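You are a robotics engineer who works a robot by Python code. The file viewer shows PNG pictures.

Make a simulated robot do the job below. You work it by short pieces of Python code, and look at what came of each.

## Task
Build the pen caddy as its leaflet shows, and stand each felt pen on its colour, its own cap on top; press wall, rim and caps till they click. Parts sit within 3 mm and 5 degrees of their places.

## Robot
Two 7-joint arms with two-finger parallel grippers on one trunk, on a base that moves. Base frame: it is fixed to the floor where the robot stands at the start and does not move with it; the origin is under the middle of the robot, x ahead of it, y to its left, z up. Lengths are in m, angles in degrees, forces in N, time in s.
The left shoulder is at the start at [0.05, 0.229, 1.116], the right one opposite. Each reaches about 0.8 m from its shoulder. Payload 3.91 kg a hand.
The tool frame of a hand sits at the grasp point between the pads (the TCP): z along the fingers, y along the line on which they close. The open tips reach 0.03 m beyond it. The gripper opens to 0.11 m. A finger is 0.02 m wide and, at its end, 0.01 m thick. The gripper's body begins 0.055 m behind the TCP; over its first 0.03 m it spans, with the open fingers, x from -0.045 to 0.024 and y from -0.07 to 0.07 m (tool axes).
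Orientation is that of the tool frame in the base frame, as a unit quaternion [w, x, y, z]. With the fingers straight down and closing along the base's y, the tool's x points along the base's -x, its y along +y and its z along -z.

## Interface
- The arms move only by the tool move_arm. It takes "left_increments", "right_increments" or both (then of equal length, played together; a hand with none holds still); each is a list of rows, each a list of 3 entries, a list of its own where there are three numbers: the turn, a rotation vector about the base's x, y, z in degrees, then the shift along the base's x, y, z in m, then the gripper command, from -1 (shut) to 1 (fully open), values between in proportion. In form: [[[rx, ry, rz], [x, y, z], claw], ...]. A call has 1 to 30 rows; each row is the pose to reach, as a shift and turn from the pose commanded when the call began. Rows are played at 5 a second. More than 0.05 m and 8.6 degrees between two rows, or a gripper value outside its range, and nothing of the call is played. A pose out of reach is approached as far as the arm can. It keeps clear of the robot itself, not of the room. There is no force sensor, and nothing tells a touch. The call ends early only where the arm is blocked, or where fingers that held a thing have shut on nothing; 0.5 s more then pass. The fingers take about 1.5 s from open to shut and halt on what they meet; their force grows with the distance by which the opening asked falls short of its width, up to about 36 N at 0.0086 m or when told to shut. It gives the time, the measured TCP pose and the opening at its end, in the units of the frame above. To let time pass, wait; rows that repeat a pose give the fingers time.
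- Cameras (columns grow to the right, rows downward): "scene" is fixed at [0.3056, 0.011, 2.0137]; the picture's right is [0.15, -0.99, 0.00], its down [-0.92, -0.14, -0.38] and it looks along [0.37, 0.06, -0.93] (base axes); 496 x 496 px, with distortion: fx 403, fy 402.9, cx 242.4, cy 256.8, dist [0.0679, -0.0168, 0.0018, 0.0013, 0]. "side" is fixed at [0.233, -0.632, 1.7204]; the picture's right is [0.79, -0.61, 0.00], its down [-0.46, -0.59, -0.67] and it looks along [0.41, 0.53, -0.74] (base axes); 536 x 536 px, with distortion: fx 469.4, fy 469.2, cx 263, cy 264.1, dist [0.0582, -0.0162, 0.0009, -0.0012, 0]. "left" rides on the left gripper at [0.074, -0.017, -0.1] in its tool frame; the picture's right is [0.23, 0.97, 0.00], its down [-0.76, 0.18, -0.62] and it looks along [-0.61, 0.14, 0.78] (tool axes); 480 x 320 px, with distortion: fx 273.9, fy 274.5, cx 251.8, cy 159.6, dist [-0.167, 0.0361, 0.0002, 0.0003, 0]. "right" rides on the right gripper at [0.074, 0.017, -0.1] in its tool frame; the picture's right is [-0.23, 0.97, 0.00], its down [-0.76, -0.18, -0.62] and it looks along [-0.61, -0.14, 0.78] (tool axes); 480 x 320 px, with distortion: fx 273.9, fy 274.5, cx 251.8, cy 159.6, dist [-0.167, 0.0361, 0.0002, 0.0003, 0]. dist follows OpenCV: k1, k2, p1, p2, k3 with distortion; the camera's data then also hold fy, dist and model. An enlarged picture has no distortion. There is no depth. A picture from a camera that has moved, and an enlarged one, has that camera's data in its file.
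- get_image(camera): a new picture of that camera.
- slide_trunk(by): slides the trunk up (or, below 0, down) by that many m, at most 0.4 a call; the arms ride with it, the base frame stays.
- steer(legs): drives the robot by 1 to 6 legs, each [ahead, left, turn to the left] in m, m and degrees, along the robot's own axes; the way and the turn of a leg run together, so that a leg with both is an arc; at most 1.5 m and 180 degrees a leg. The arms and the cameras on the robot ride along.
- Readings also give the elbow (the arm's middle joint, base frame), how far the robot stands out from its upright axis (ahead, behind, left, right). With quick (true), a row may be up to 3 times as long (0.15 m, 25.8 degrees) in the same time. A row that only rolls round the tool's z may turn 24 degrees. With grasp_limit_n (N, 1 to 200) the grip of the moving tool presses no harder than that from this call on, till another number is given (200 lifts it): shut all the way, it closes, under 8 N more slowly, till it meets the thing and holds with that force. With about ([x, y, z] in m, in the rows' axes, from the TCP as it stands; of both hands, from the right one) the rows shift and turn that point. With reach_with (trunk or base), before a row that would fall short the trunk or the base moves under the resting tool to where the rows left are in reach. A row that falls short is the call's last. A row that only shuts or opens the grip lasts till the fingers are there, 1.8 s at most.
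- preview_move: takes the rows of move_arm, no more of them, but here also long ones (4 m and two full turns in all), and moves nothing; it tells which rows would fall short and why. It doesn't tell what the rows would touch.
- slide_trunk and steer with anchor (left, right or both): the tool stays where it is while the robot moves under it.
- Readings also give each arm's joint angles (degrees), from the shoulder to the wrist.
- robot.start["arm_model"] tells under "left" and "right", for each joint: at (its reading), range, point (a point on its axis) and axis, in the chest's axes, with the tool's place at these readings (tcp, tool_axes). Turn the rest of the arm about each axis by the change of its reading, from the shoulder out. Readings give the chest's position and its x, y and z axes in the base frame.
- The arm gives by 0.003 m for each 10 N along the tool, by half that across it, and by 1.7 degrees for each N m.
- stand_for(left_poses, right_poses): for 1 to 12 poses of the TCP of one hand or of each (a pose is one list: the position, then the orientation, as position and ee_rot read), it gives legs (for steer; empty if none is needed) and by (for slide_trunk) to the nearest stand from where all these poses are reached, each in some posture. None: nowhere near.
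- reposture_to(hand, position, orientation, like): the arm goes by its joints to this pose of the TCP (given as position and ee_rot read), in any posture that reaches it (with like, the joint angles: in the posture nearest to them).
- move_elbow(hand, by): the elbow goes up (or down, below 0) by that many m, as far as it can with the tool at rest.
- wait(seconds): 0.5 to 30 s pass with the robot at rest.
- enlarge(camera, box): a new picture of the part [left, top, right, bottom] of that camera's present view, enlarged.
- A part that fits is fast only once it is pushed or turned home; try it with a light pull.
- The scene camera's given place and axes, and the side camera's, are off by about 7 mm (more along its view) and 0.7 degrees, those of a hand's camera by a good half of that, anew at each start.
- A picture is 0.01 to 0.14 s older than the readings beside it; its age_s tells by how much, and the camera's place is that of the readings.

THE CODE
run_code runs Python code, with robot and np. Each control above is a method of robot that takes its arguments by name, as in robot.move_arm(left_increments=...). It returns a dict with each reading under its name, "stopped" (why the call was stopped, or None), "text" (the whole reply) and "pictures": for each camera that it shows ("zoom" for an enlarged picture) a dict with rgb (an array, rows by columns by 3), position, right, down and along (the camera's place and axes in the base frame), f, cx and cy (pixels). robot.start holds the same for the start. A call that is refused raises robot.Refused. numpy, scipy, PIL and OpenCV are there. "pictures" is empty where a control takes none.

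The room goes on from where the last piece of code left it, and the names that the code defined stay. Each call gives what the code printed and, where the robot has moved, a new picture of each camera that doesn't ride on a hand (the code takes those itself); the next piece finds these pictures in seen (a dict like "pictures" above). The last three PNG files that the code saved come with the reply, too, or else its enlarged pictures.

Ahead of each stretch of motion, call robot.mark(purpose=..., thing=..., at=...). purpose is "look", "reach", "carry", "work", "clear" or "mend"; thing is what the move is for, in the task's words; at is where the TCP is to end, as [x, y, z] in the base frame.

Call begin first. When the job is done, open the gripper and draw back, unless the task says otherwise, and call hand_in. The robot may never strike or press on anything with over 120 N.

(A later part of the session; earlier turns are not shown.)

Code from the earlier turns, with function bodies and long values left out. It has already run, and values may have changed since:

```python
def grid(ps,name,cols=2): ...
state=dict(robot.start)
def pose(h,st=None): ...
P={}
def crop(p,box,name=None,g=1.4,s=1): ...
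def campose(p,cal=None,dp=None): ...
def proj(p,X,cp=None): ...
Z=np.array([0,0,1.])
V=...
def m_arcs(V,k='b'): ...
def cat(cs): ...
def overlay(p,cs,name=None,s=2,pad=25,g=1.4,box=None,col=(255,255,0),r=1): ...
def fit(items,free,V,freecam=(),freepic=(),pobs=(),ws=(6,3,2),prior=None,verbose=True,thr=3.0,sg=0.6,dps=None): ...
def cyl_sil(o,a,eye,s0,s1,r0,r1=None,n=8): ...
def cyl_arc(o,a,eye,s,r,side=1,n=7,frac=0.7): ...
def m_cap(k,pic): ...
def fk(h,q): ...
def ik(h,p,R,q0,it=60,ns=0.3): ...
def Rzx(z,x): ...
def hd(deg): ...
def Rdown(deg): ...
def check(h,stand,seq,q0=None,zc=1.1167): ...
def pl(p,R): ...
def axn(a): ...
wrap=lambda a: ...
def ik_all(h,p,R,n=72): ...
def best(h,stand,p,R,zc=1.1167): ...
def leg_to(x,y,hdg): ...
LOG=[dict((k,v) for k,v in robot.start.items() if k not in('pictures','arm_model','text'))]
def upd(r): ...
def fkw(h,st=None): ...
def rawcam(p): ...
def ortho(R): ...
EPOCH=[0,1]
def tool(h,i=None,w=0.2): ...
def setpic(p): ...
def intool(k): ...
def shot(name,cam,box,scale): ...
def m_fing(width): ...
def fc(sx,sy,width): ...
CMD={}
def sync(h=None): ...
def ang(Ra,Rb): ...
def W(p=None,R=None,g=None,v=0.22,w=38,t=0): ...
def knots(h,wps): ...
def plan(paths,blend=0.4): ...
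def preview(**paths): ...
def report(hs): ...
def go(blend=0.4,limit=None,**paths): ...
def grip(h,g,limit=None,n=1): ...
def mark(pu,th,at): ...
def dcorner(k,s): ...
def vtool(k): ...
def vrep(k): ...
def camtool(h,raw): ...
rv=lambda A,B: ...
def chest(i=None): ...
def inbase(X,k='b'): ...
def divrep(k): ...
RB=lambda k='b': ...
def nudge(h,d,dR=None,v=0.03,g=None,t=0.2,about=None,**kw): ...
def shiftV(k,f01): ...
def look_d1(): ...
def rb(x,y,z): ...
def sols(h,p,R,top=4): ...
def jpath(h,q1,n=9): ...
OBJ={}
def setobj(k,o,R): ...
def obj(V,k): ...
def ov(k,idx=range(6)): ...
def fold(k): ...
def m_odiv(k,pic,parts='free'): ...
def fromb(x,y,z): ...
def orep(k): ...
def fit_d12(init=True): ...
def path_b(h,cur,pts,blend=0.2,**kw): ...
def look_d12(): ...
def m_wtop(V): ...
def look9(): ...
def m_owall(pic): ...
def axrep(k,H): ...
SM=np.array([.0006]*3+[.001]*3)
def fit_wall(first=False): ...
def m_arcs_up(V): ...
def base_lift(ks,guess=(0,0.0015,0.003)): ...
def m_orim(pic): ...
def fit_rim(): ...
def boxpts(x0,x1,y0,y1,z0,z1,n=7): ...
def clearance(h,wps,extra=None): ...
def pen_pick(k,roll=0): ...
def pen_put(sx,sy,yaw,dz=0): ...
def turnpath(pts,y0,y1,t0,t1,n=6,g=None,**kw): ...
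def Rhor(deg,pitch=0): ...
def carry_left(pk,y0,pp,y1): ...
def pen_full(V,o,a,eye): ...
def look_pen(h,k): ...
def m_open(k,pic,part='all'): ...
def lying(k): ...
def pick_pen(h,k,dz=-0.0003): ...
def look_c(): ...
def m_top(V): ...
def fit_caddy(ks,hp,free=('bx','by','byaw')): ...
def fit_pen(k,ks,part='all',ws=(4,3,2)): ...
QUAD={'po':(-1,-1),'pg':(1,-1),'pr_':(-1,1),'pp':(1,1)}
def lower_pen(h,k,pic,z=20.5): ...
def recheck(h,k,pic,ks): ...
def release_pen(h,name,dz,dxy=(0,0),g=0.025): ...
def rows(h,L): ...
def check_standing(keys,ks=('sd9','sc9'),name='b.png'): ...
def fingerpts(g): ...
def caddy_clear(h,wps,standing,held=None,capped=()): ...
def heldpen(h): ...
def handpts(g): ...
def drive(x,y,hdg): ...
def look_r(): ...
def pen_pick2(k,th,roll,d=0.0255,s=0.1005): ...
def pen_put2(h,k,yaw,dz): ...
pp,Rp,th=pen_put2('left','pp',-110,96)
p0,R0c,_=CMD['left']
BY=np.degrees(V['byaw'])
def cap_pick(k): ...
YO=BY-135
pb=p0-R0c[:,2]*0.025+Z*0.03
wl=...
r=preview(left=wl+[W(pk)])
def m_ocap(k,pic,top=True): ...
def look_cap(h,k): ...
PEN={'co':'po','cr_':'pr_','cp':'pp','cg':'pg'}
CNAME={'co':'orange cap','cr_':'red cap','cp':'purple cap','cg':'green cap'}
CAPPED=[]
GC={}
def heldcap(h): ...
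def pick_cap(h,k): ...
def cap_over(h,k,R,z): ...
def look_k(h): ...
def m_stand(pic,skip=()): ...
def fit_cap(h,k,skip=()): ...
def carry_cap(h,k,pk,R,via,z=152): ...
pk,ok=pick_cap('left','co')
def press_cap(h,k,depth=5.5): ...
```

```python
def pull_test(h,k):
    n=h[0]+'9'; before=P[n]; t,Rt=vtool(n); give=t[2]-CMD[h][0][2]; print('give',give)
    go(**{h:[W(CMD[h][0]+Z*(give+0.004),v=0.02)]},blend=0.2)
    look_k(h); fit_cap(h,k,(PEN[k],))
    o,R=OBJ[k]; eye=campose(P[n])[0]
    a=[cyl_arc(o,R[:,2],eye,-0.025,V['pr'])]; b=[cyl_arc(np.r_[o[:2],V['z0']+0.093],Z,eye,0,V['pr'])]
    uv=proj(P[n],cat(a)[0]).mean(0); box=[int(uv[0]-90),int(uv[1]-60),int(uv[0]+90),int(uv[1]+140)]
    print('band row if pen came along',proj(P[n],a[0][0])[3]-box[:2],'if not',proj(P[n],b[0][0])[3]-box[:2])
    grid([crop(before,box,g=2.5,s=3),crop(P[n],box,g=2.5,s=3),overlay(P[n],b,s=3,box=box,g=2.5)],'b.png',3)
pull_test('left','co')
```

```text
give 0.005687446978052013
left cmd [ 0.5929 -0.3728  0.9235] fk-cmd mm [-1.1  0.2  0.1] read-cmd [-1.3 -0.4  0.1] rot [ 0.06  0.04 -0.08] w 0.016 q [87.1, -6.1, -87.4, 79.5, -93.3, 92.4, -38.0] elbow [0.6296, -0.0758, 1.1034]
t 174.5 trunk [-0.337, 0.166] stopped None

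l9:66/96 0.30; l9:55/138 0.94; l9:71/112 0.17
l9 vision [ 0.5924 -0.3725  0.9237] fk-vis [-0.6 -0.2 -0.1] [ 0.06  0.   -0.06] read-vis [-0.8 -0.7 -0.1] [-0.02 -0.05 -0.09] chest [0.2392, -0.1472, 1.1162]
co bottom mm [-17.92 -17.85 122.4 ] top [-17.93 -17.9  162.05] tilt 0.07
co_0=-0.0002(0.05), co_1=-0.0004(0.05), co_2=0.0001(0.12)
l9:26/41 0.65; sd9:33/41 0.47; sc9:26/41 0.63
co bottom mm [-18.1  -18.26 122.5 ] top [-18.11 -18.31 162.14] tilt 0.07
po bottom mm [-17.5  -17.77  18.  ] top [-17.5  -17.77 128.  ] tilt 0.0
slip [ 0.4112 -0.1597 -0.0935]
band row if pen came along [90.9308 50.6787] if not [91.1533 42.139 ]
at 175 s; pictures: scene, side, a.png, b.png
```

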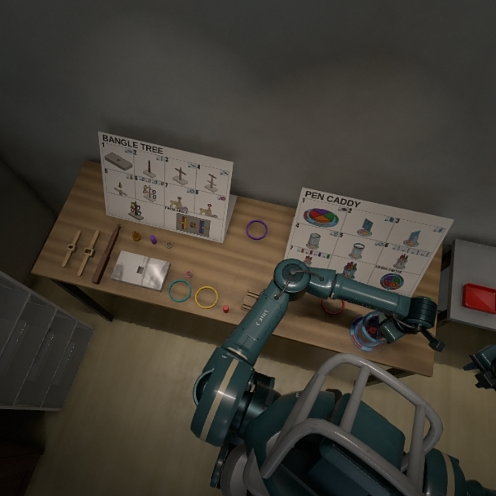

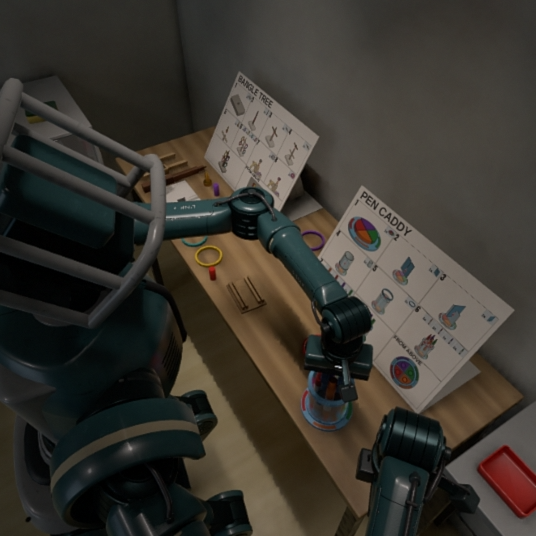

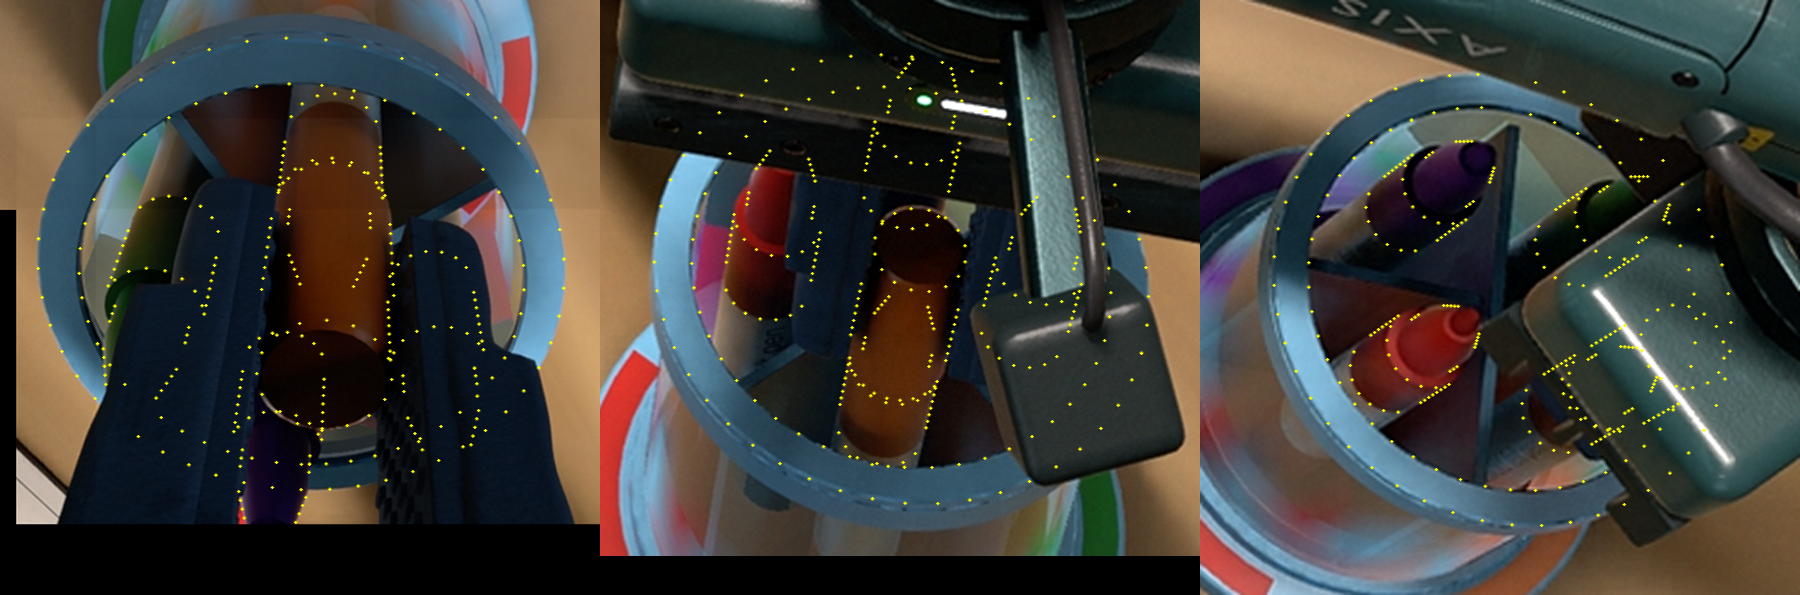

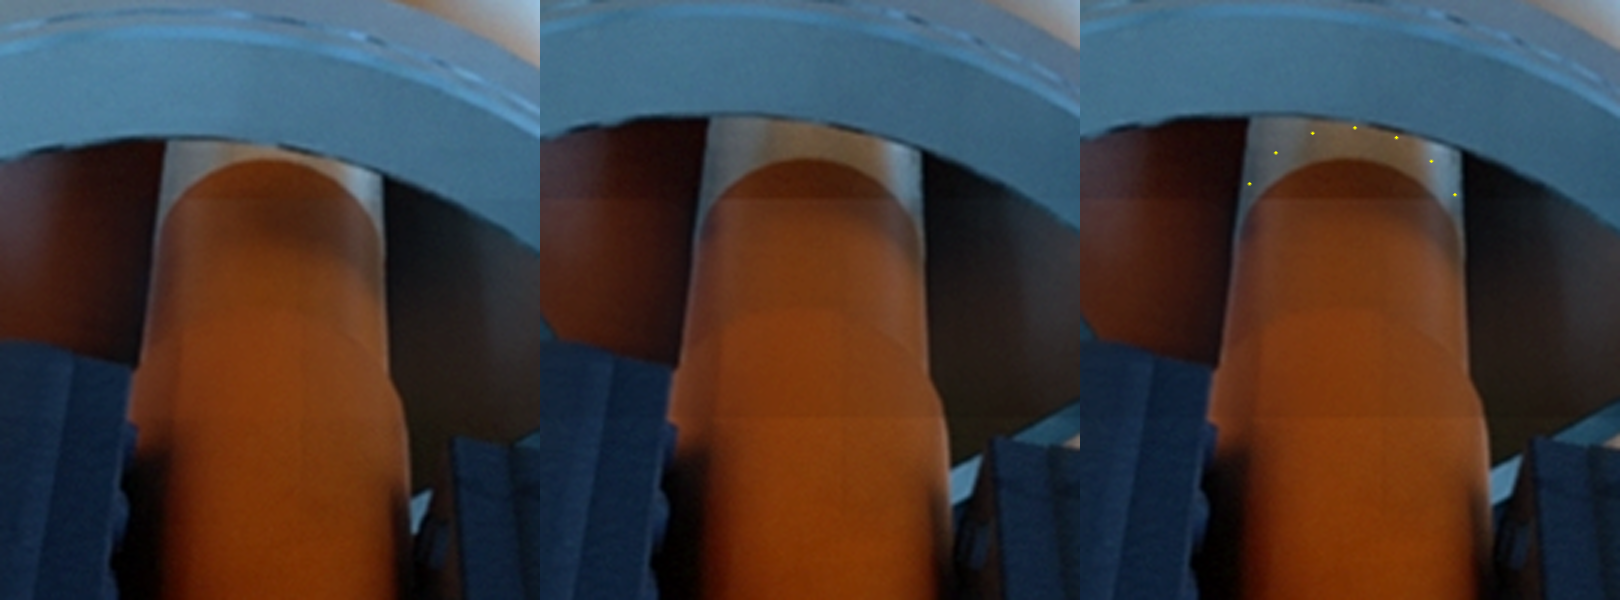

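```python
def set_capped(h,k):
    cur=inbase(OBJ[k][0])*1e3; tx,ty=17.3*np.array(QUAD[PEN[k]])
    path_b(h,cur,[(cur[0]+0.8*(tx-cur[0]),cur[1]+0.8*(ty-cur[1]),120,0.012),(cur[0]+0.8*(tx-cur[0]),cur[1]+0.8*(ty-cur[1]),117.9,0.01)])
    mark('clear',CNAME[k],CMD[h][0]+Z*0.045); grip(h,0.027); CAPPED.append(PEN[k])
def check_all(name='b.png'):
    ks=['sd9','sc9']; shot('sd9','side',[285,335,374,424],6); shot('sc9','scene',[340,285,422,367],6); fit_caddy(ks,[])
    for c,k in PEN.items():
        if k in CAPPED:
            setobj(c,fromb(17.3*QUAD[k][0],17.3*QUAD[k][1],118),np.eye(3))
            fit([(p,m_ocap(c,p)) for p in ks],ov(c,range(3)),V,ws=(5,3,2),thr=2,verbose=False); fold(c); axrep(c,V['cH'])
            setobj(k,np.r_[OBJ[c][0][:2],V['z0']+0.018],np.eye(3))
        else:
            setobj(k,fromb(17.3*QUAD[k][0],17.3*QUAD[k][1],18),np.eye(3))
            fit([(p,m_open(k,p,'top')) for p in ks],ov(k,range(2)),V,ws=(5,3,2),thr=2,verbose=False); fold(k); axrep(k,0.11)
    grid([overlay(P[p],m_stand(p)(V)+m_top(V),s=600,pad=70) for p in ks],name,2)
set_capped('left','co')
p0=CMD['left'][0]; pk=cap_pick('cr_'); YR=BY-45
wl=[W(p0+Z*0.042,v=0.07)]+turnpath([p0+Z*0.042,p0+[0.02,0.07,0.055],pk+[0.01,-0.08,0.12],pk+Z*0.07],YO,YR,90,90,n=8,g=(0.027,0.034))+[W(pk+Z*0.036,v=0.1)]
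r=preview(left=wl+[W(pk)]); c=caddy_clear('left',wl,list(QUAD),None,CAPPED)
if 'every row is in reach' in r and c>0.003:
    mark('reach','red cap',pk)
    go(left=wl); look_cap('left','cr_'); check_all()
```

```text
left cmd [ 0.5935 -0.3721  0.9189] fk-cmd mm [0.  0.4 1.1] read-cmd [-0.7 -0.7  0.9] rot [-0.01  0.   -0.08] w 0.016 q [86.8, -5.8, -87.7, 79.6, -93.6, 92.0, -38.2] elbow [0.6308, -0.0763, 1.1032]
t 175.4 trunk [-0.337, 0.166] stopped None
left cmd [ 0.5935 -0.3721  0.9189] fk-cmd mm [-0.7 -0.1  0. ] read-cmd [-0.8 -0.7  0.3] rot [-0.03 -0.02 -0.08] w 0.0273 q [86.7, -5.9, -87.8, 79.6, -93.7, 91.9, -38.1] elbow [0.6316, -0.074, 1.0989]
t 176.0 trunk [-0.337, 0.166] stopped None
20 rows: every row is in reach
hand-caddy 24.4 mm, to standing pens 4.4 mm, held over rim 9000.0 mm
left cmd [0.6176 0.0913 0.8377] fk-cmd mm [-0.9 -1.   0.8] read-cmd [-0.1 -1.1  0.1] rot [ 0.04  0.08 -0.01] w 0.0336 q [68.4, 85.7, -88.0, 132.5, -104.6, 76.9, 15.0] elbow [0.471, 0.3444, 1.0991]
t 180.2 trunk [-0.337, 0.166] stopped None
cr_x=0.6184(0.04), cr_y=0.0905(0.04)
lp:30/30 0.39
change mm [ 0.7402 -0.8409]
bx=0.6108(0.03), by=-0.3565(0.03), byaw=-0.0711(0.94)
sd9:64/112 0.17; sc9:87/112 0.11; sd9:94/96 0.51; sc9:93/96 0.34
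co bottom mm [-17.03 -16.5  118.52] top [-17.03 -16.5  158.17] tilt 0.0
pr_ bottom mm [-16.84  17.08  18.  ] top [-16.84  17.08 128.  ] tilt 0.0
pp bottom mm [16.84 17.31 18.  ] top [ 16.84  17.31 128.  ] tilt 0.0
pg bottom mm [ 17.19 -17.34  18.  ] top [ 17.19 -17.34 128.  ] tilt 0.0
at 180 s; pictures: scene, side, a.png, b.png
```

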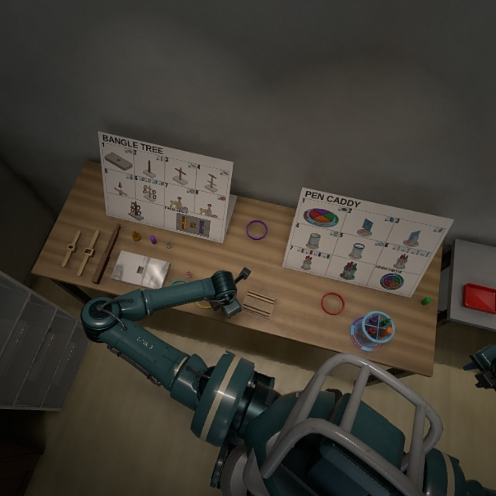

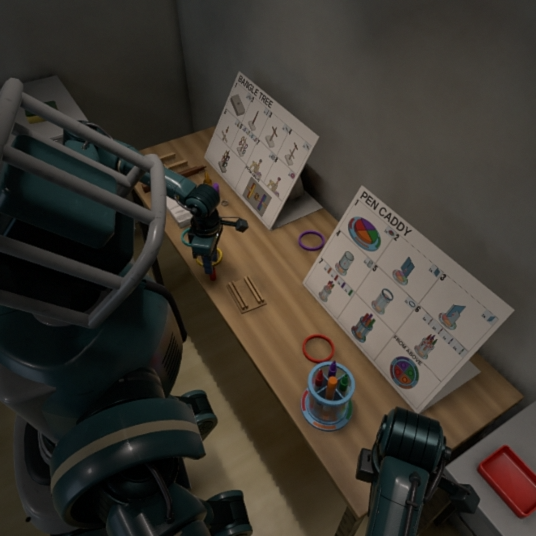

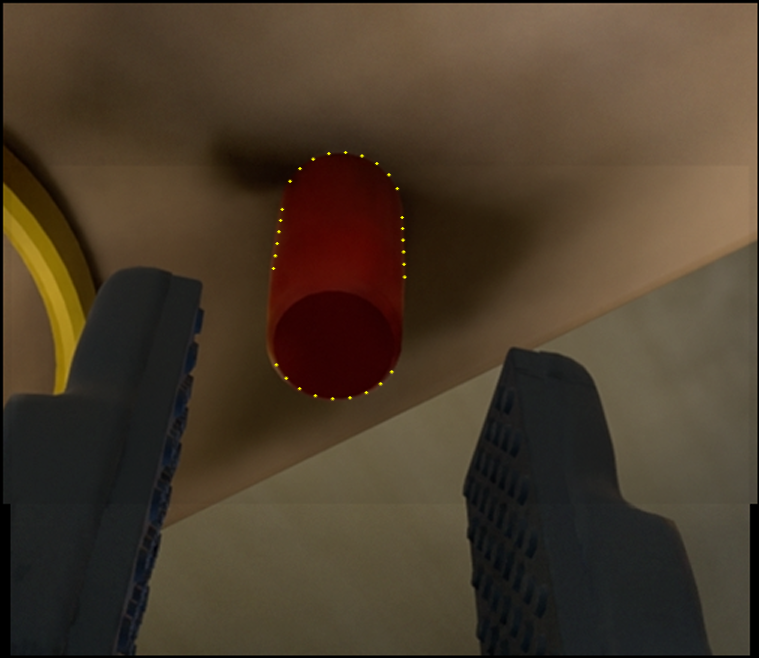

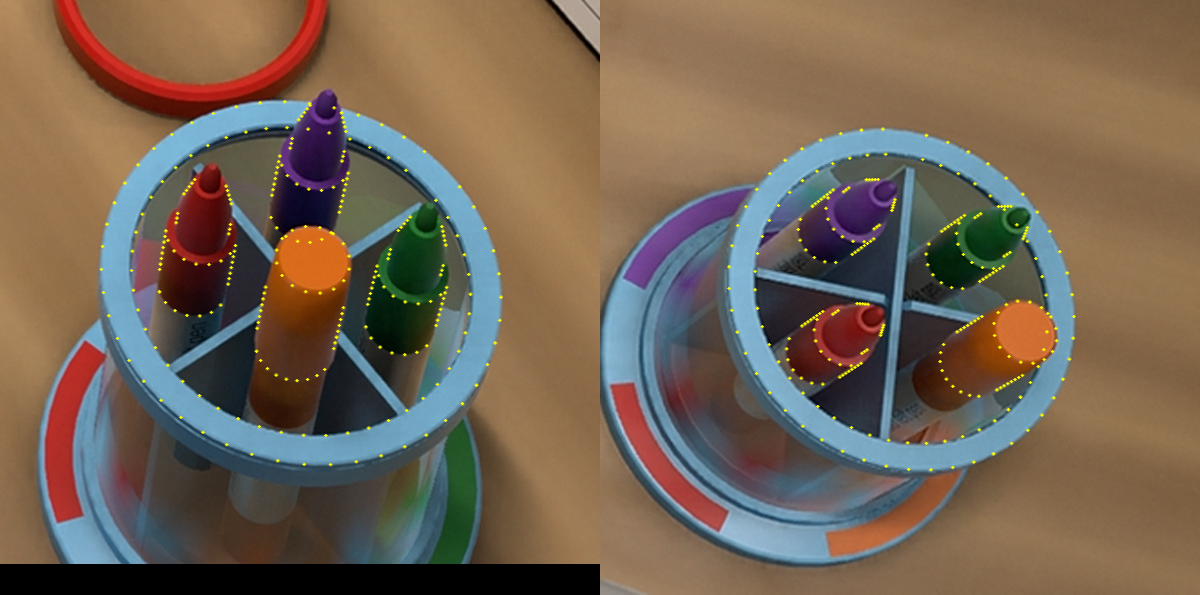

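```python
pk,ok=pick_cap('left','cr_')
if ok:
    carry_cap('left','cr_',pk,Rdown(YR),lambda ph:[W(pk+[0.005,-0.06,0.12]),W(ph+[0.01,0.09,0.03])])
    look_k('left'); fit_cap('left','cr_')
```

```text
left cmd [0.6184 0.0905 0.8017] fk-cmd mm [-0.3 -0.2  0.7] read-cmd [-0.7 -0.7  0. ] rot [0.08 0.06 0.04] w 0.0305 q [64.1, 83.2, -90.7, 129.4, -109.8, 72.0, 16.0] elbow [0.4789, 0.3417, 1.0888]
t 181.5 trunk [-0.337, 0.166] stopped None
left cmd [0.6184 0.0905 0.8017] fk-cmd mm [-0.3 -0.2  0.7] read-cmd [-0.8 -0.7  0.1] rot [0.08 0.06 0.04] w 0.0169 q [64.1, 83.2, -90.7, 129.4, -109.8, 72.0, 16.0] elbow [0.4789, 0.3417, 1.0888]
t 182.5 trunk [-0.337, 0.166] stopped None
cap in hand [ 0.0001 -0.0005  0.0426]
19 rows: every row is in reach
leaflet clearance mm [173 179 184 186 188 190 193 196 199 202 205 207 206 205 203 199 195 193]
hand-caddy 24.6 mm, to standing pens 4.5 mm, held over rim 65.4 mm
left cmd [ 0.5952 -0.3382  0.9542] fk-cmd mm [0.1 0.5 4.7] read-cmd [0.9 0.6 0.2] rot [0.07 0.08 0.07] w 0.0169 q [90.8, 0.4, -85.0, 87.8, -89.3, 95.1, 54.1] elbow [0.6461, -0.0445, 1.1171]
t 186.4 trunk [-0.337, 0.166] stopped None

l9:58/96 0.77; l9:138/179 0.63; l9:42/112 0.29
l9 vision [ 0.595  -0.3377  0.9549] fk-vis [ 0.3 -0.1  4. ] [ 0.04 -0.06  0.01] read-vis [ 1.1  0.1 -0.5] [ 0.01 -0.02  0.08] chest [0.2414, -0.1479, 1.112]
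cr_ bottom mm [-17.14  17.62 152.68] top [-17.1   17.65 192.33] tilt 0.07
cr__0=-0.0004(0.05), cr__1=0.0003(0.05), cr__2=-0.0002(0.09)
l9:31/41 0.36; sd9:13/41 1.02; sc9:19/41 1.12
cr_ bottom mm [-17.51  17.88 152.5 ] top [-17.47  17.91 192.14] tilt 0.07
pr_ bottom mm [-16.84  17.08  18.  ] top [-16.84  17.08 128.  ] tilt 0.0
slip [-0.4445  0.0787  0.1865]
Traceback (most recent call last):
  File "code80", line 5, in <module>
    look_k('left'); fit_cap('left','cr_')
                    ~~~~~~~^^^^^^^^^^^^^^
  File "code76", line 22, in fit_cap
    grid([overlay(P[p],fn(V)+m_top(V)+m_stand(p)(V),s=600,pad=30,g=1.7) for p,fn in its],'a.png',3)
          ~~~~~~~^^^^^^^^^^^^^^^^^^^^^^^^^^^^^^^^^^^^^^^^^^^^^^^^^^^^^^
  File "code9", line 48, in overlay
    for u,v in uv: cv2.circle(a,(int(((u-box[0]+.5)*s-.5)*16),int(((v-box[1]+.5)*s-.5)*16)),int(16*r),col,-1,cv2.LINE_AA,4)
                                 ~~~^^^^^^^^^^^^^^^^^^^^^^^^^
ValueError: cannot convert float NaN to integer
at 186 s; pictures: scene, side, 784_zoom.png, 785_zoom.png, 786_zoom.png
```

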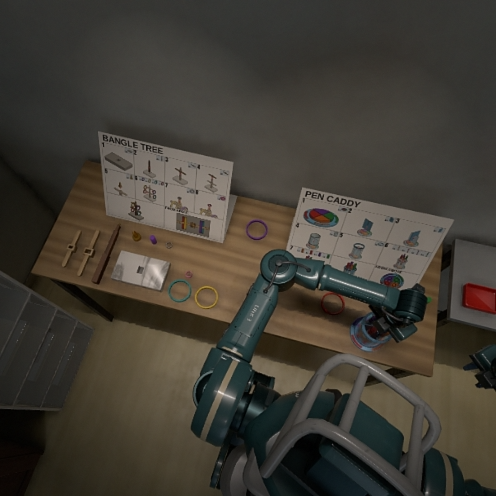

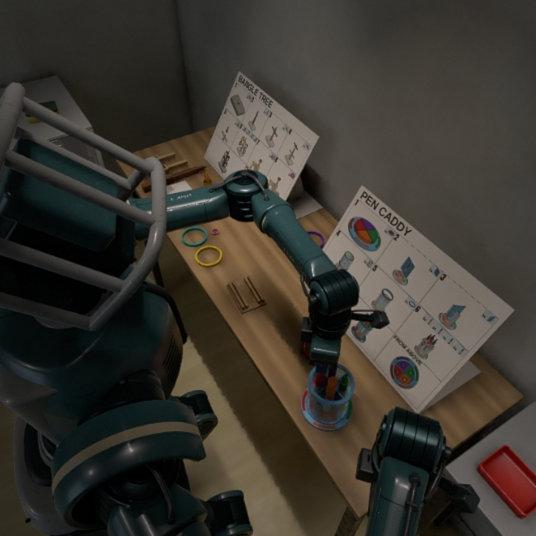

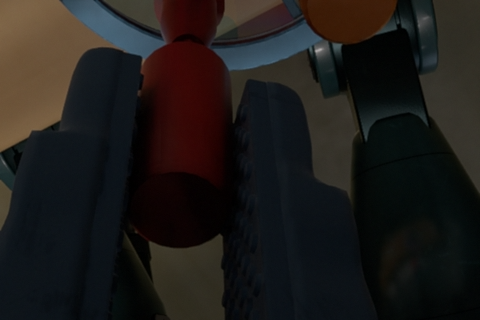

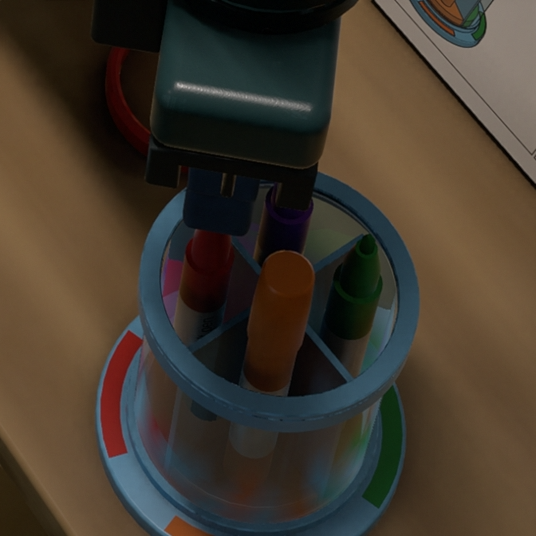

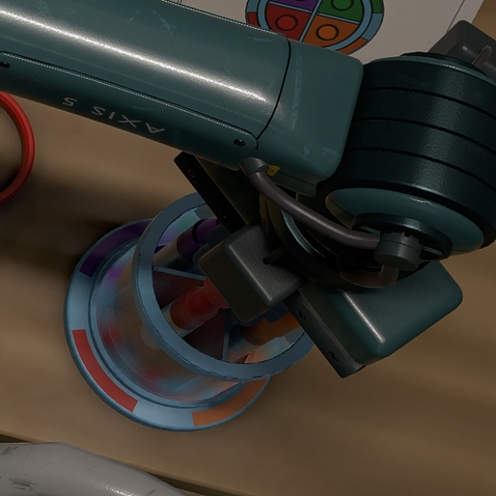

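```python
def cyl_basis(o,a,eye,r):
    e=eye-o; e=e-a*(e@a); d=np.linalg.norm(e); u=e/d; v=np.cross(a,u); return u,v,np.arccos(np.clip(r/d,-0.999,0.999))
print([(s['time'],s['chest position'][2],s['right_position'][2],s['right_joint angles'][0]) for s in LOG[-8:]])
EPOCH.append(len(LOG)-1); report(['left','right'])
look_k('left'); fit_cap('left','cr_')
```

```text
[(173.5, 1.1164, 0.9815, 72.6), (174.5, 1.1162, 0.9813, 72.7), (175.4, 1.1163, 0.9812, 72.7), (176.0, 1.1162, 0.9811, 72.7), (180.2, 1.1162, 0.9811, 72.7), (181.5, 1.1162, 0.9811, 72.7), (182.5, 1.1162, 0.9811, 72.7), (186.4, 1.112, 0.9811, 72.1)]
left cmd [ 0.5952 -0.3382  0.9542] fk-cmd mm [0.4 0.4 0.7] read-cmd [0.9 0.6 0.2] rot [0.07 0.08 0.09] w 0.0169 q [90.8, 0.4, -85.0, 87.8, -89.3, 95.1, 54.1] elbow [0.6461, -0.0445, 1.1171]
right cmd [ 0.4972 -0.5636  0.98  ] fk-cmd mm [2.8 1.  0.5] read-cmd [ 2.8 -0.7  1.1] rot [ 0.06 -0.38  0.07] w 0.0346 q [72.1, 75.0, -58.1, 121.9, 93.7, -104.4, -96.2] elbow [0.2375, -0.6947, 1.0939]
t 186.4 trunk [-0.337, 0.166] stopped None

l9:56/96 0.65; l9:149/179 0.65; l9:44/112 0.25
l9 vision [ 0.595  -0.3377  0.9548] fk-vis [ 0.6 -0.2  0.1] [ 0.05 -0.07 -0.  ] read-vis [ 1.1  0.1 -0.4] [ 0.01 -0.04  0.04] chest [0.2414, -0.1479, 1.112]
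cr_ bottom mm [-17.15  17.64 152.56] top [-17.1   17.67 192.21] tilt 0.09
cr__0=-0.0002(0.05), cr__1=0.0001(0.05), cr__2=0.0002(0.10)
l9:28/41 0.39; sd9:12/41 0.60; sc9:17/41 1.40
cr_ bottom mm [-17.32  17.77 152.73] top [-17.27  17.8  192.37] tilt 0.09
pr_ bottom mm [-16.84  17.08  18.  ] top [-16.84  17.08 128.  ] tilt 0.0
slip [-0.2196  0.0316 -0.1622]
at 186 s; pictures: a.png
```

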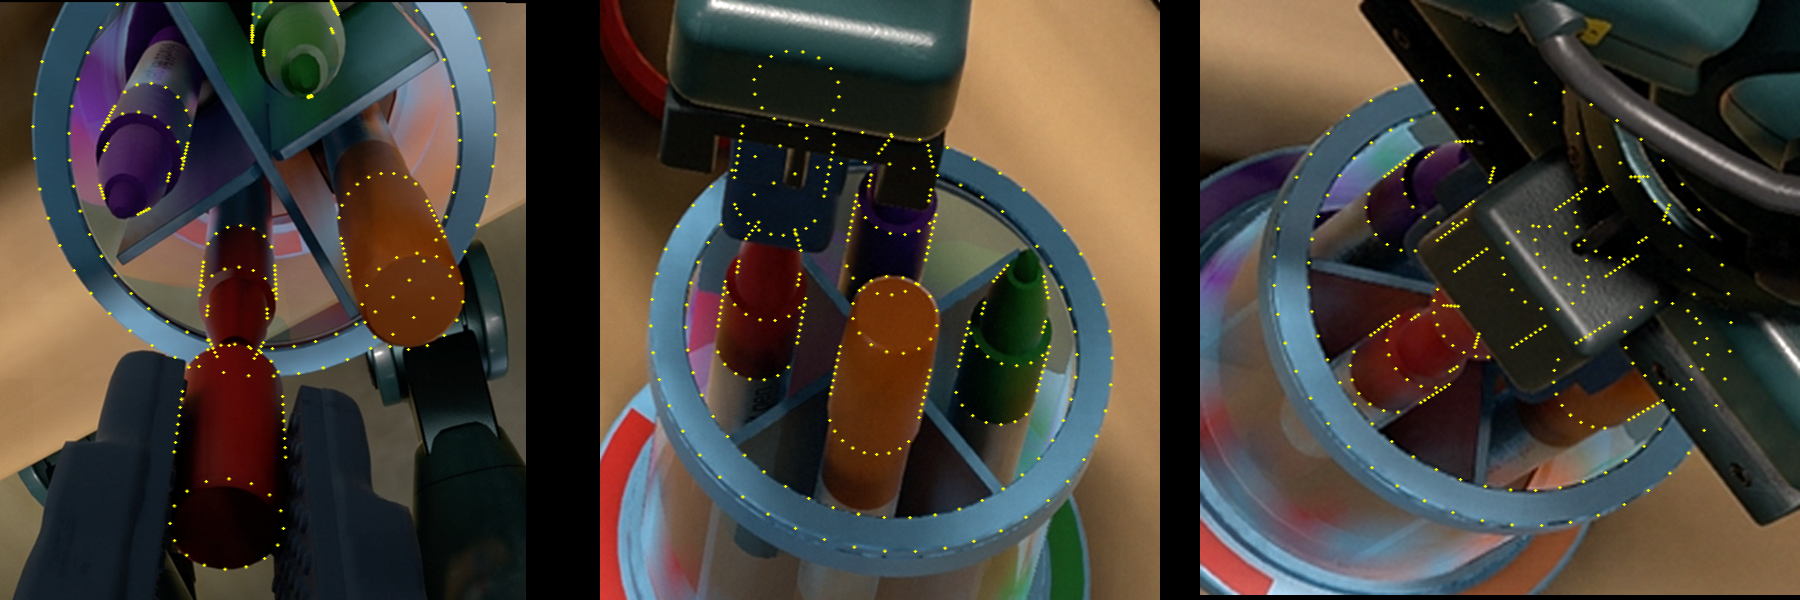

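```python
def upd(r):
    for k,v in r.items():
        if k not in ('pictures',): state[k]=v
    LOG.append({k:v for k,v in state.items() if k not in('pictures','arm_model','text')})
    i=len(LOG)-1
    if i not in EPOCH:
        c,Rc=chest(i); d=[state['chest position'][2]-c[2]]+[pose(h)[0][2]-tool(h,w=0)[0][2] for h in ['left','right']]
        if abs(np.mean(d))>0.0015: EPOCH.append(i); print('chest height changed',np.round(np.array(d)*1e3,1))
    return r
press_cap('left','cr_')
if abs(inbase(OBJ['cr_'][0])[2]-0.118)<0.001: pull_test('left','cr_')
```

```text
chest height changed [2.4 4.4 3.3]
left cmd [ 0.5954 -0.3386  0.9143] fk-cmd mm [-0.1 -0.6  6.2] read-cmd [-0.4 -0.4  7.3] rot [ 0.09 -0.05  0.07] w 0.0169 q [87.7, 0.3, -88.0, 87.8, -92.4, 92.0, 54.0] elbow [0.648, -0.0428, 1.1]
t 189.0 trunk [-0.332, 0.171] stopped None

l9:44/96 0.40; l9:112/133 0.52; l9:41/112 0.63
l9 vision [ 0.5947 -0.339   0.9197] fk-vis [ 0.6 -0.2  0.8] [-0.03 -0.03 -0.04] read-vis [0.3 0.  1.9] [-0.02 -0.03  0.03] chest [0.2409, -0.1476, 1.1122]
cr_ bottom mm [-17.33  16.38 117.55] top [-17.39  16.35 157.2 ] tilt 0.1
cr__0=-0.0000(0.05), cr__1=0.0000(0.05), cr__2=0.0002(0.10)
l9:26/41 0.35; sd9:9/41 0.97; sc9:15/41 1.10
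cr_ bottom mm [-17.35  16.43 117.78] top [-17.41  16.39 157.43] tilt 0.1
pr_ bottom mm [-16.84  17.08  18.  ] top [-16.84  17.08 128.  ] tilt 0.0
slip [-0.043  -0.0176 -0.2306]
give 0.005388996099472632
left cmd [ 0.5954 -0.3386  0.9237] fk-cmd mm [-1.5  0.5  1.3] read-cmd [-2.3 -0.4  1.7] rot [0.08 0.06 0.15] w 0.0169 q [88.1, 0.5, -87.6, 88.2, -91.9, 92.4, 54.3] elbow [0.6448, -0.0409, 1.1021]
t 190.3 trunk [-0.332, 0.171] stopped None

l9:45/96 1.09; l9:112/133 0.53; l9:40/112 0.32
l9 vision [ 0.5938 -0.3379  0.9245] fk-vis [ 0.2 -0.3  0.6] [ 0.05 -0.05  0.02] read-vis [-0.7 -1.1  0.9] [ 0.01  0.   -0.02] chest [0.2414, -0.148, 1.112]
cr_ bottom mm [-18.41  17.39 122.31] top [-18.39  17.43 161.95] tilt 0.06
cr__0=-0.0002(0.05), cr__1=0.0002(0.04), cr__2=-0.0002(0.10)
l9:29/41 0.29; sd9:10/41 0.67; sc9:16/41 1.06
cr_ bottom mm [-18.67  17.61 122.08] top [-18.65  17.64 161.72] tilt 0.06
pr_ bottom mm [-16.84  17.08  18.  ] top [-16.84  17.08 128.  ] tilt 0.0
slip [-0.332   0.0331  0.2278]
band row if pen came along [90.5378 50.9814] if not [90.6643 43.2591]
at 190 s; pictures: scene, side, a.png, b.png
```

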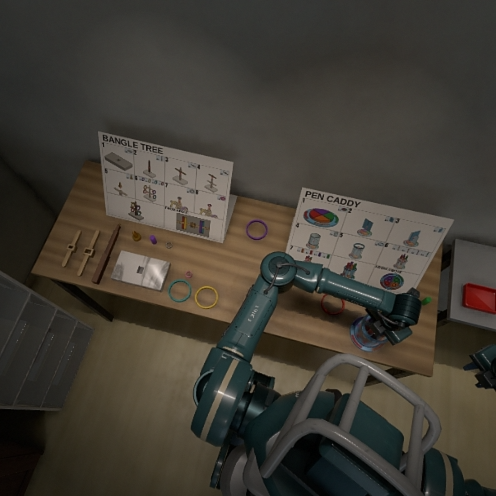

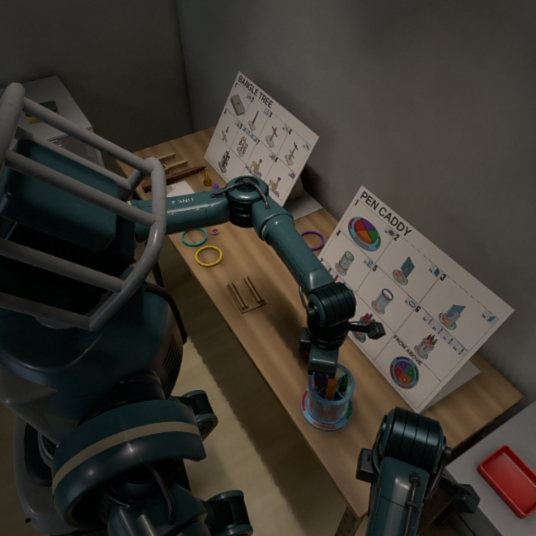

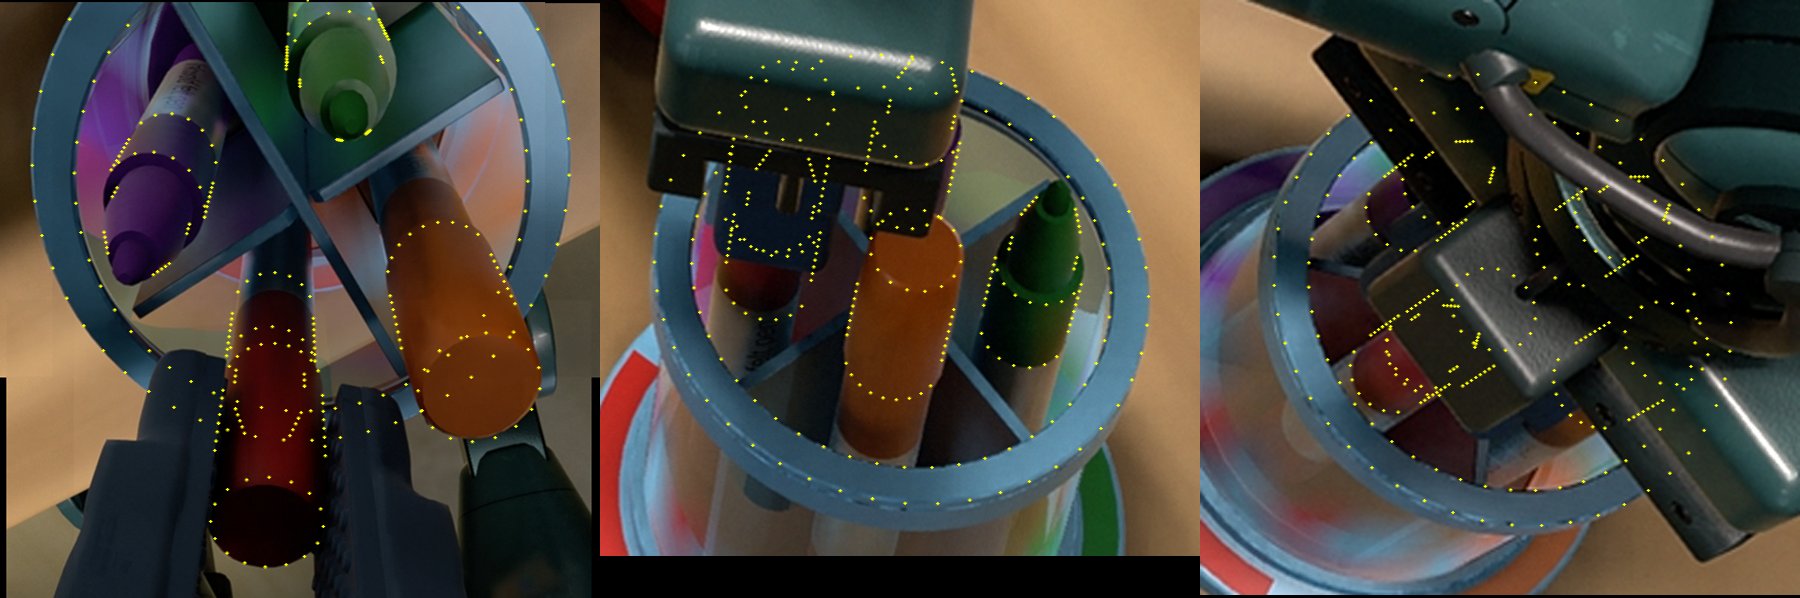

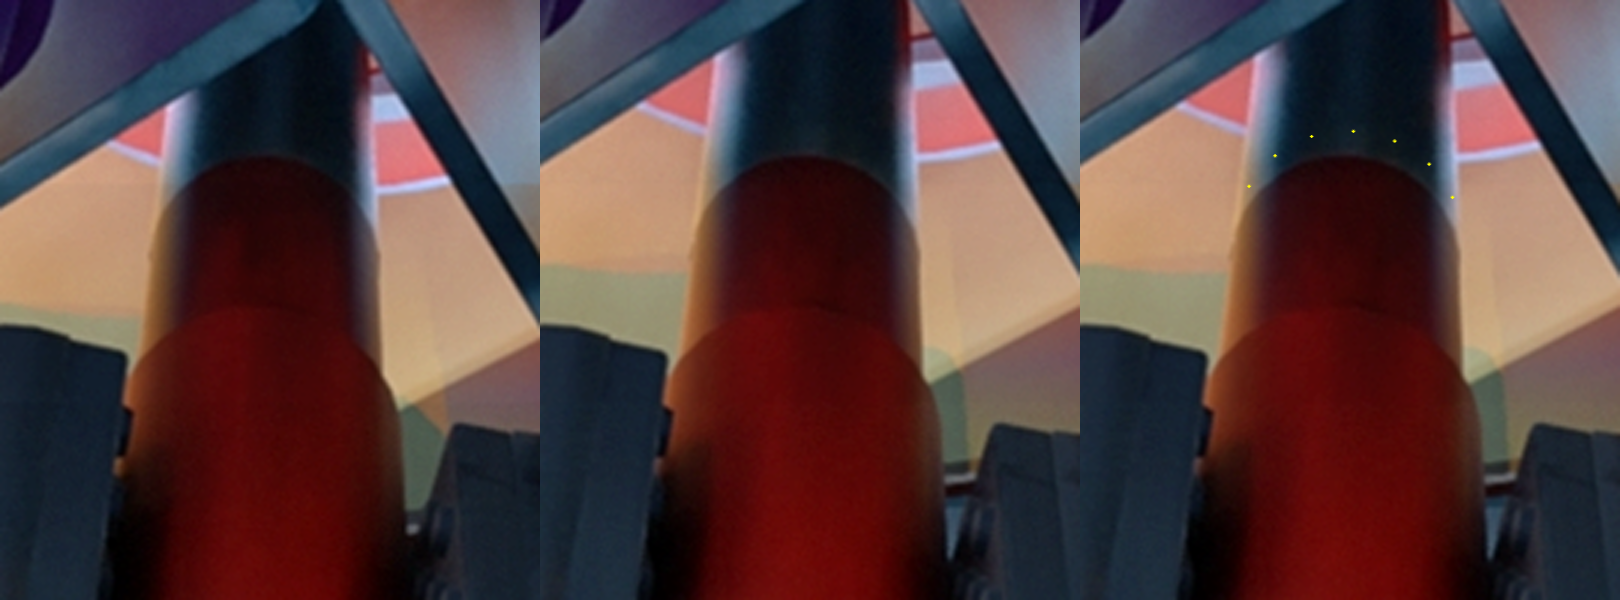

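```python
def set_capped(h,k):
    t,Rt=vtool(h[0]+'9'); cur=inbase(OBJ[k][0]+0.4*(CMD[h][0]-t))*1e3; tx,ty=17.3*np.array(QUAD[PEN[k]])
    path_b(h,cur,[(tx,ty,120,0.012),(tx,ty,117.8,0.01)])
    mark('clear',CNAME[k],CMD[h][0]+Z*0.045); grip(h,0.027); CAPPED.append(PEN[k])
set_capped('left','cr_')
p0=CMD['left'][0]; pk=cap_pick('cp')
wl=[W(p0+Z*0.042,v=0.07)]+turnpath([p0+Z*0.042,p0+[0.02,0.07,0.055],pk+[-0.03,-0.08,0.12],pk+Z*0.07],YR,YO,90,90,n=10,g=(0.027,0.034))+[W(pk+Z*0.036,v=0.1)]
r=preview(left=wl+[W(pk)]); c=caddy_clear('left',wl,list(QUAD),None,CAPPED); clearance('left',wl+[W(pk)])
if 'every row is in reach' in r and c>0.003:
    mark('reach','purple cap',pk)
    go(left=wl); look_cap('left','cp'); check_all()
```

```text
left cmd [ 0.5961 -0.3387  0.9197] fk-cmd mm [-2.  -0.2  1.2] read-cmd [-1.3  0.1  0.5] rot [ 0.01  0.16 -0.  ] w 0.0169 q [87.7, 0.4, -87.9, 88.0, -92.2, 92.0, 54.0] elbow [0.6466, -0.042, 1.0993]
t 191.4 trunk [-0.332, 0.171] stopped None
left cmd [ 0.5961 -0.3387  0.9197] fk-cmd mm [-2.  -0.2  1.2] read-cmd [-1.3  0.2  0.5] rot [ 0.01  0.16 -0.  ] w 0.0268 q [87.7, 0.4, -87.9, 88.0, -92.2, 92.0, 54.0] elbow [0.6466, -0.042, 1.0993]
t 192.0 trunk [-0.332, 0.171] stopped None
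25 rows: every row is in reach
hand-caddy 25.3 mm, to standing pens 3.4 mm, held over rim 9000.0 mm
leaflet clearance mm [177 182 189 194 197 195 191 181 171 162 153 151 160 170 148 136 126 116 104  89  72  58  46  34  29]
left cmd [0.8183 0.3711 0.8377] fk-cmd mm [-2.2  0.7  0.5] read-cmd [-1.7  0.8  0.3] rot [ 0.17 -0.09  0.15] w 0.0328 q [73.7, 74.0, -85.1, 51.3, -86.9, 78.7, -146.5] elbow [0.5281, 0.3134, 1.0838]
t 197.2 trunk [-0.332, 0.171] stopped None
cpx=0.8177(0.04), cpy=0.3708(0.04)
lp:30/30 0.40
change mm [-0.5676 -0.2343]
bx=0.6108(0.03), by=-0.3565(0.03), byaw=-0.0709(0.94)
sd9:63/112 0.19; sc9:88/112 0.11; sd9:89/96 0.50; sc9:93/96 0.31
co bottom mm [-17.   -16.49 118.46] top [-17.   -16.49 158.1 ] tilt 0.0
cr_ bottom mm [-17.82  17.29 117.75] top [-17.82  17.29 157.4 ] tilt 0.0
pp bottom mm [16.85 17.31 18.  ] top [ 16.85  17.31 128.  ] tilt 0.0
pg bottom mm [ 17.21 -17.35  18.  ] top [ 17.21 -17.35 128.  ] tilt 0.0
at 197 s; pictures: scene, side, a.png, b.png
```

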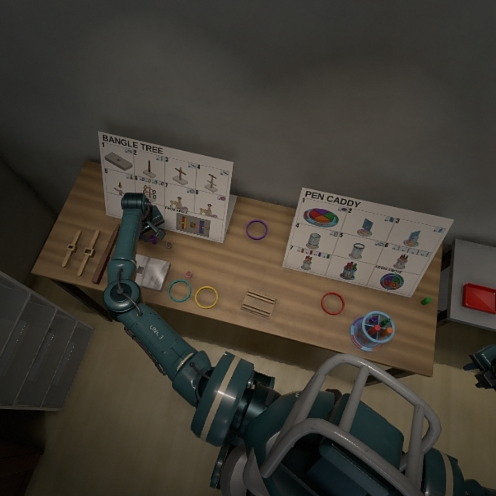

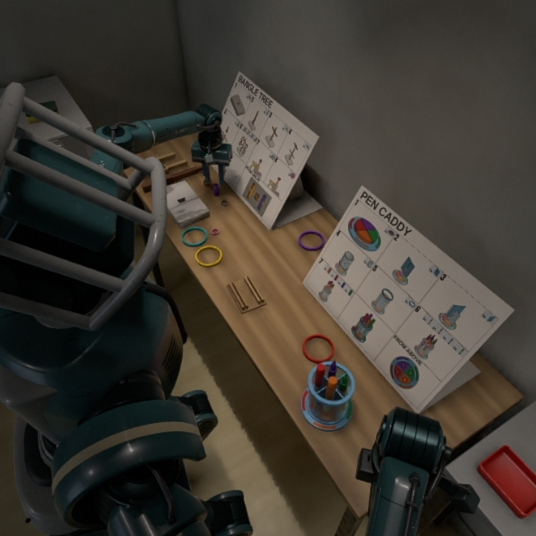

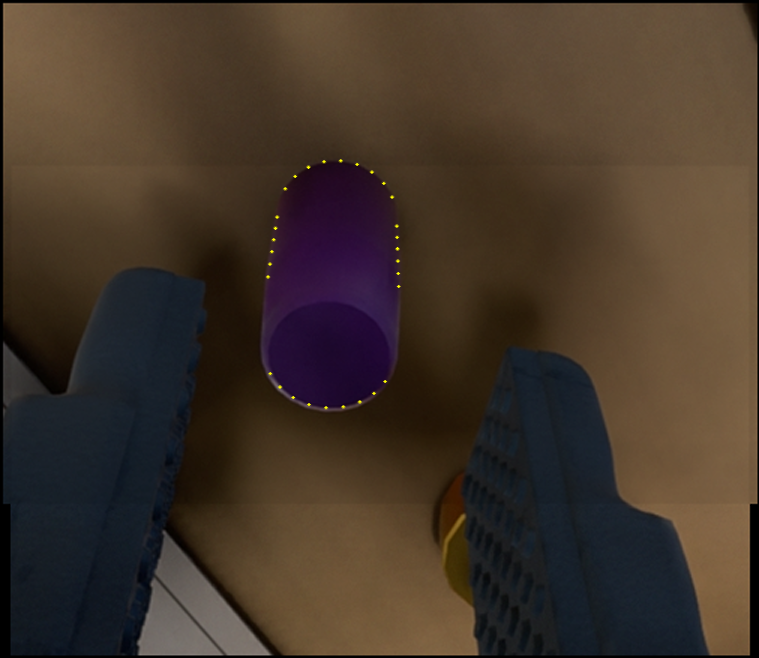

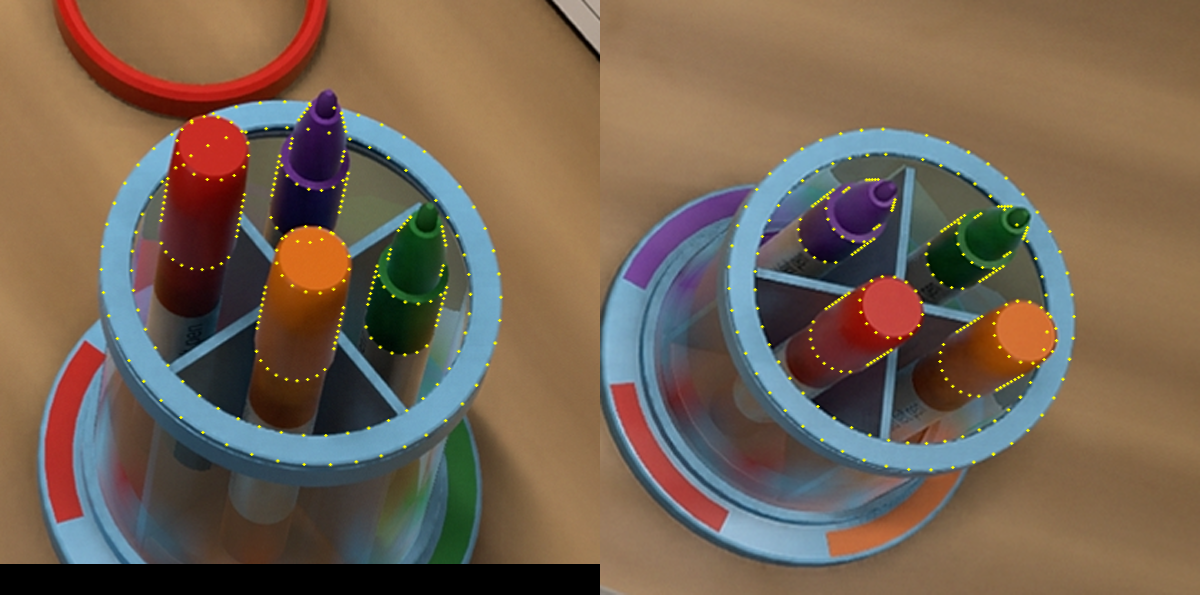

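```python
CMD['left'][0]=CMD['left'][0]+np.array([-1.5,0.2,0.6])*1e-3
pk,ok=pick_cap('left','cp')
if ok:
    carry_cap('left','cp',pk,Rdown(YO),lambda ph:[W(pk+[-0.03,-0.06,0.12]),W(ph+[0.03,0.09,0.03])])
    look_k('left'); fit_cap('left','cp')
```

```text
left cmd [0.8177 0.3708 0.8017] fk-cmd mm [ 1.  -0.7  1.6] read-cmd [ 2.1 -0.1  2. ] rot [ 0.18 -0.2   0.13] w 0.0298 q [69.2, 71.3, -85.5, 47.7, -84.7, 74.1, -147.9] elbow [0.5345, 0.3054, 1.0712]
t 198.6 trunk [-0.332, 0.171] stopped None
left cmd [0.8177 0.3708 0.8017] fk-cmd mm [ 1.3 -0.6  1.6] read-cmd [ 2.1 -0.1  2. ] rot [ 0.2  -0.28  0.13] w 0.0161 q [69.2, 71.3, -85.5, 47.7, -84.7, 74.0, -147.9] elbow [0.5345, 0.3054, 1.0712]
t 199.7 trunk [-0.332, 0.171] stopped None
cap in hand [0.001  0.0014 0.0436]
26 rows: every row is in reach
leaflet clearance mm [ 43  52  70  93 114 126 133 139 146 158 175 158 151 150 156 163 170 176 182 187 191 193 190 186 185]
hand-caddy 25.6 mm, to standing pens 5.5 mm, held over rim 62.8 mm
left cmd [ 0.6296 -0.3398  0.9553] fk-cmd mm [ 0.3 -1.1  0.6] read-cmd [ 1.  -1.1  0.3] rot [ 0.11 -0.24  0.12] w 0.0161 q [90.1, 0.4, -84.1, 81.5, -91.0, 96.0, -42.3] elbow [0.6423, -0.0422, 1.1154]
t 205.1 trunk [-0.332, 0.171] stopped None

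l9:48/96 0.63; l9:153/174 0.58; l9:35/112 0.25
l9 vision [ 0.6308 -0.3398  0.9552] fk-vis [-0.8 -1.1  0.7] [-0.05 -0.04 -0.04] read-vis [-0.2 -1.1  0.4] [-0.09 -0.01 -0.04] chest [0.2414, -0.1479, 1.1125]
cp bottom mm [ 18.14  17.54 151.86] top [ 18.18  17.58 191.51] tilt 0.08
cp_0=0.0004(0.06), cp_1=0.0004(0.06), cp_2=0.0007(0.13)
l9:29/41 0.56; sd9:36/41 0.70; sc9:19/41 0.80
cp bottom mm [ 18.49  17.99 152.59] top [ 18.52  18.03 192.24] tilt 0.08
pp bottom mm [16.85 17.31 18.  ] top [ 16.85  17.31 128.  ] tilt 0.0
slip [-0.5667  0.0758 -0.7315]
at 205 s; pictures: scene, side, a.png
```

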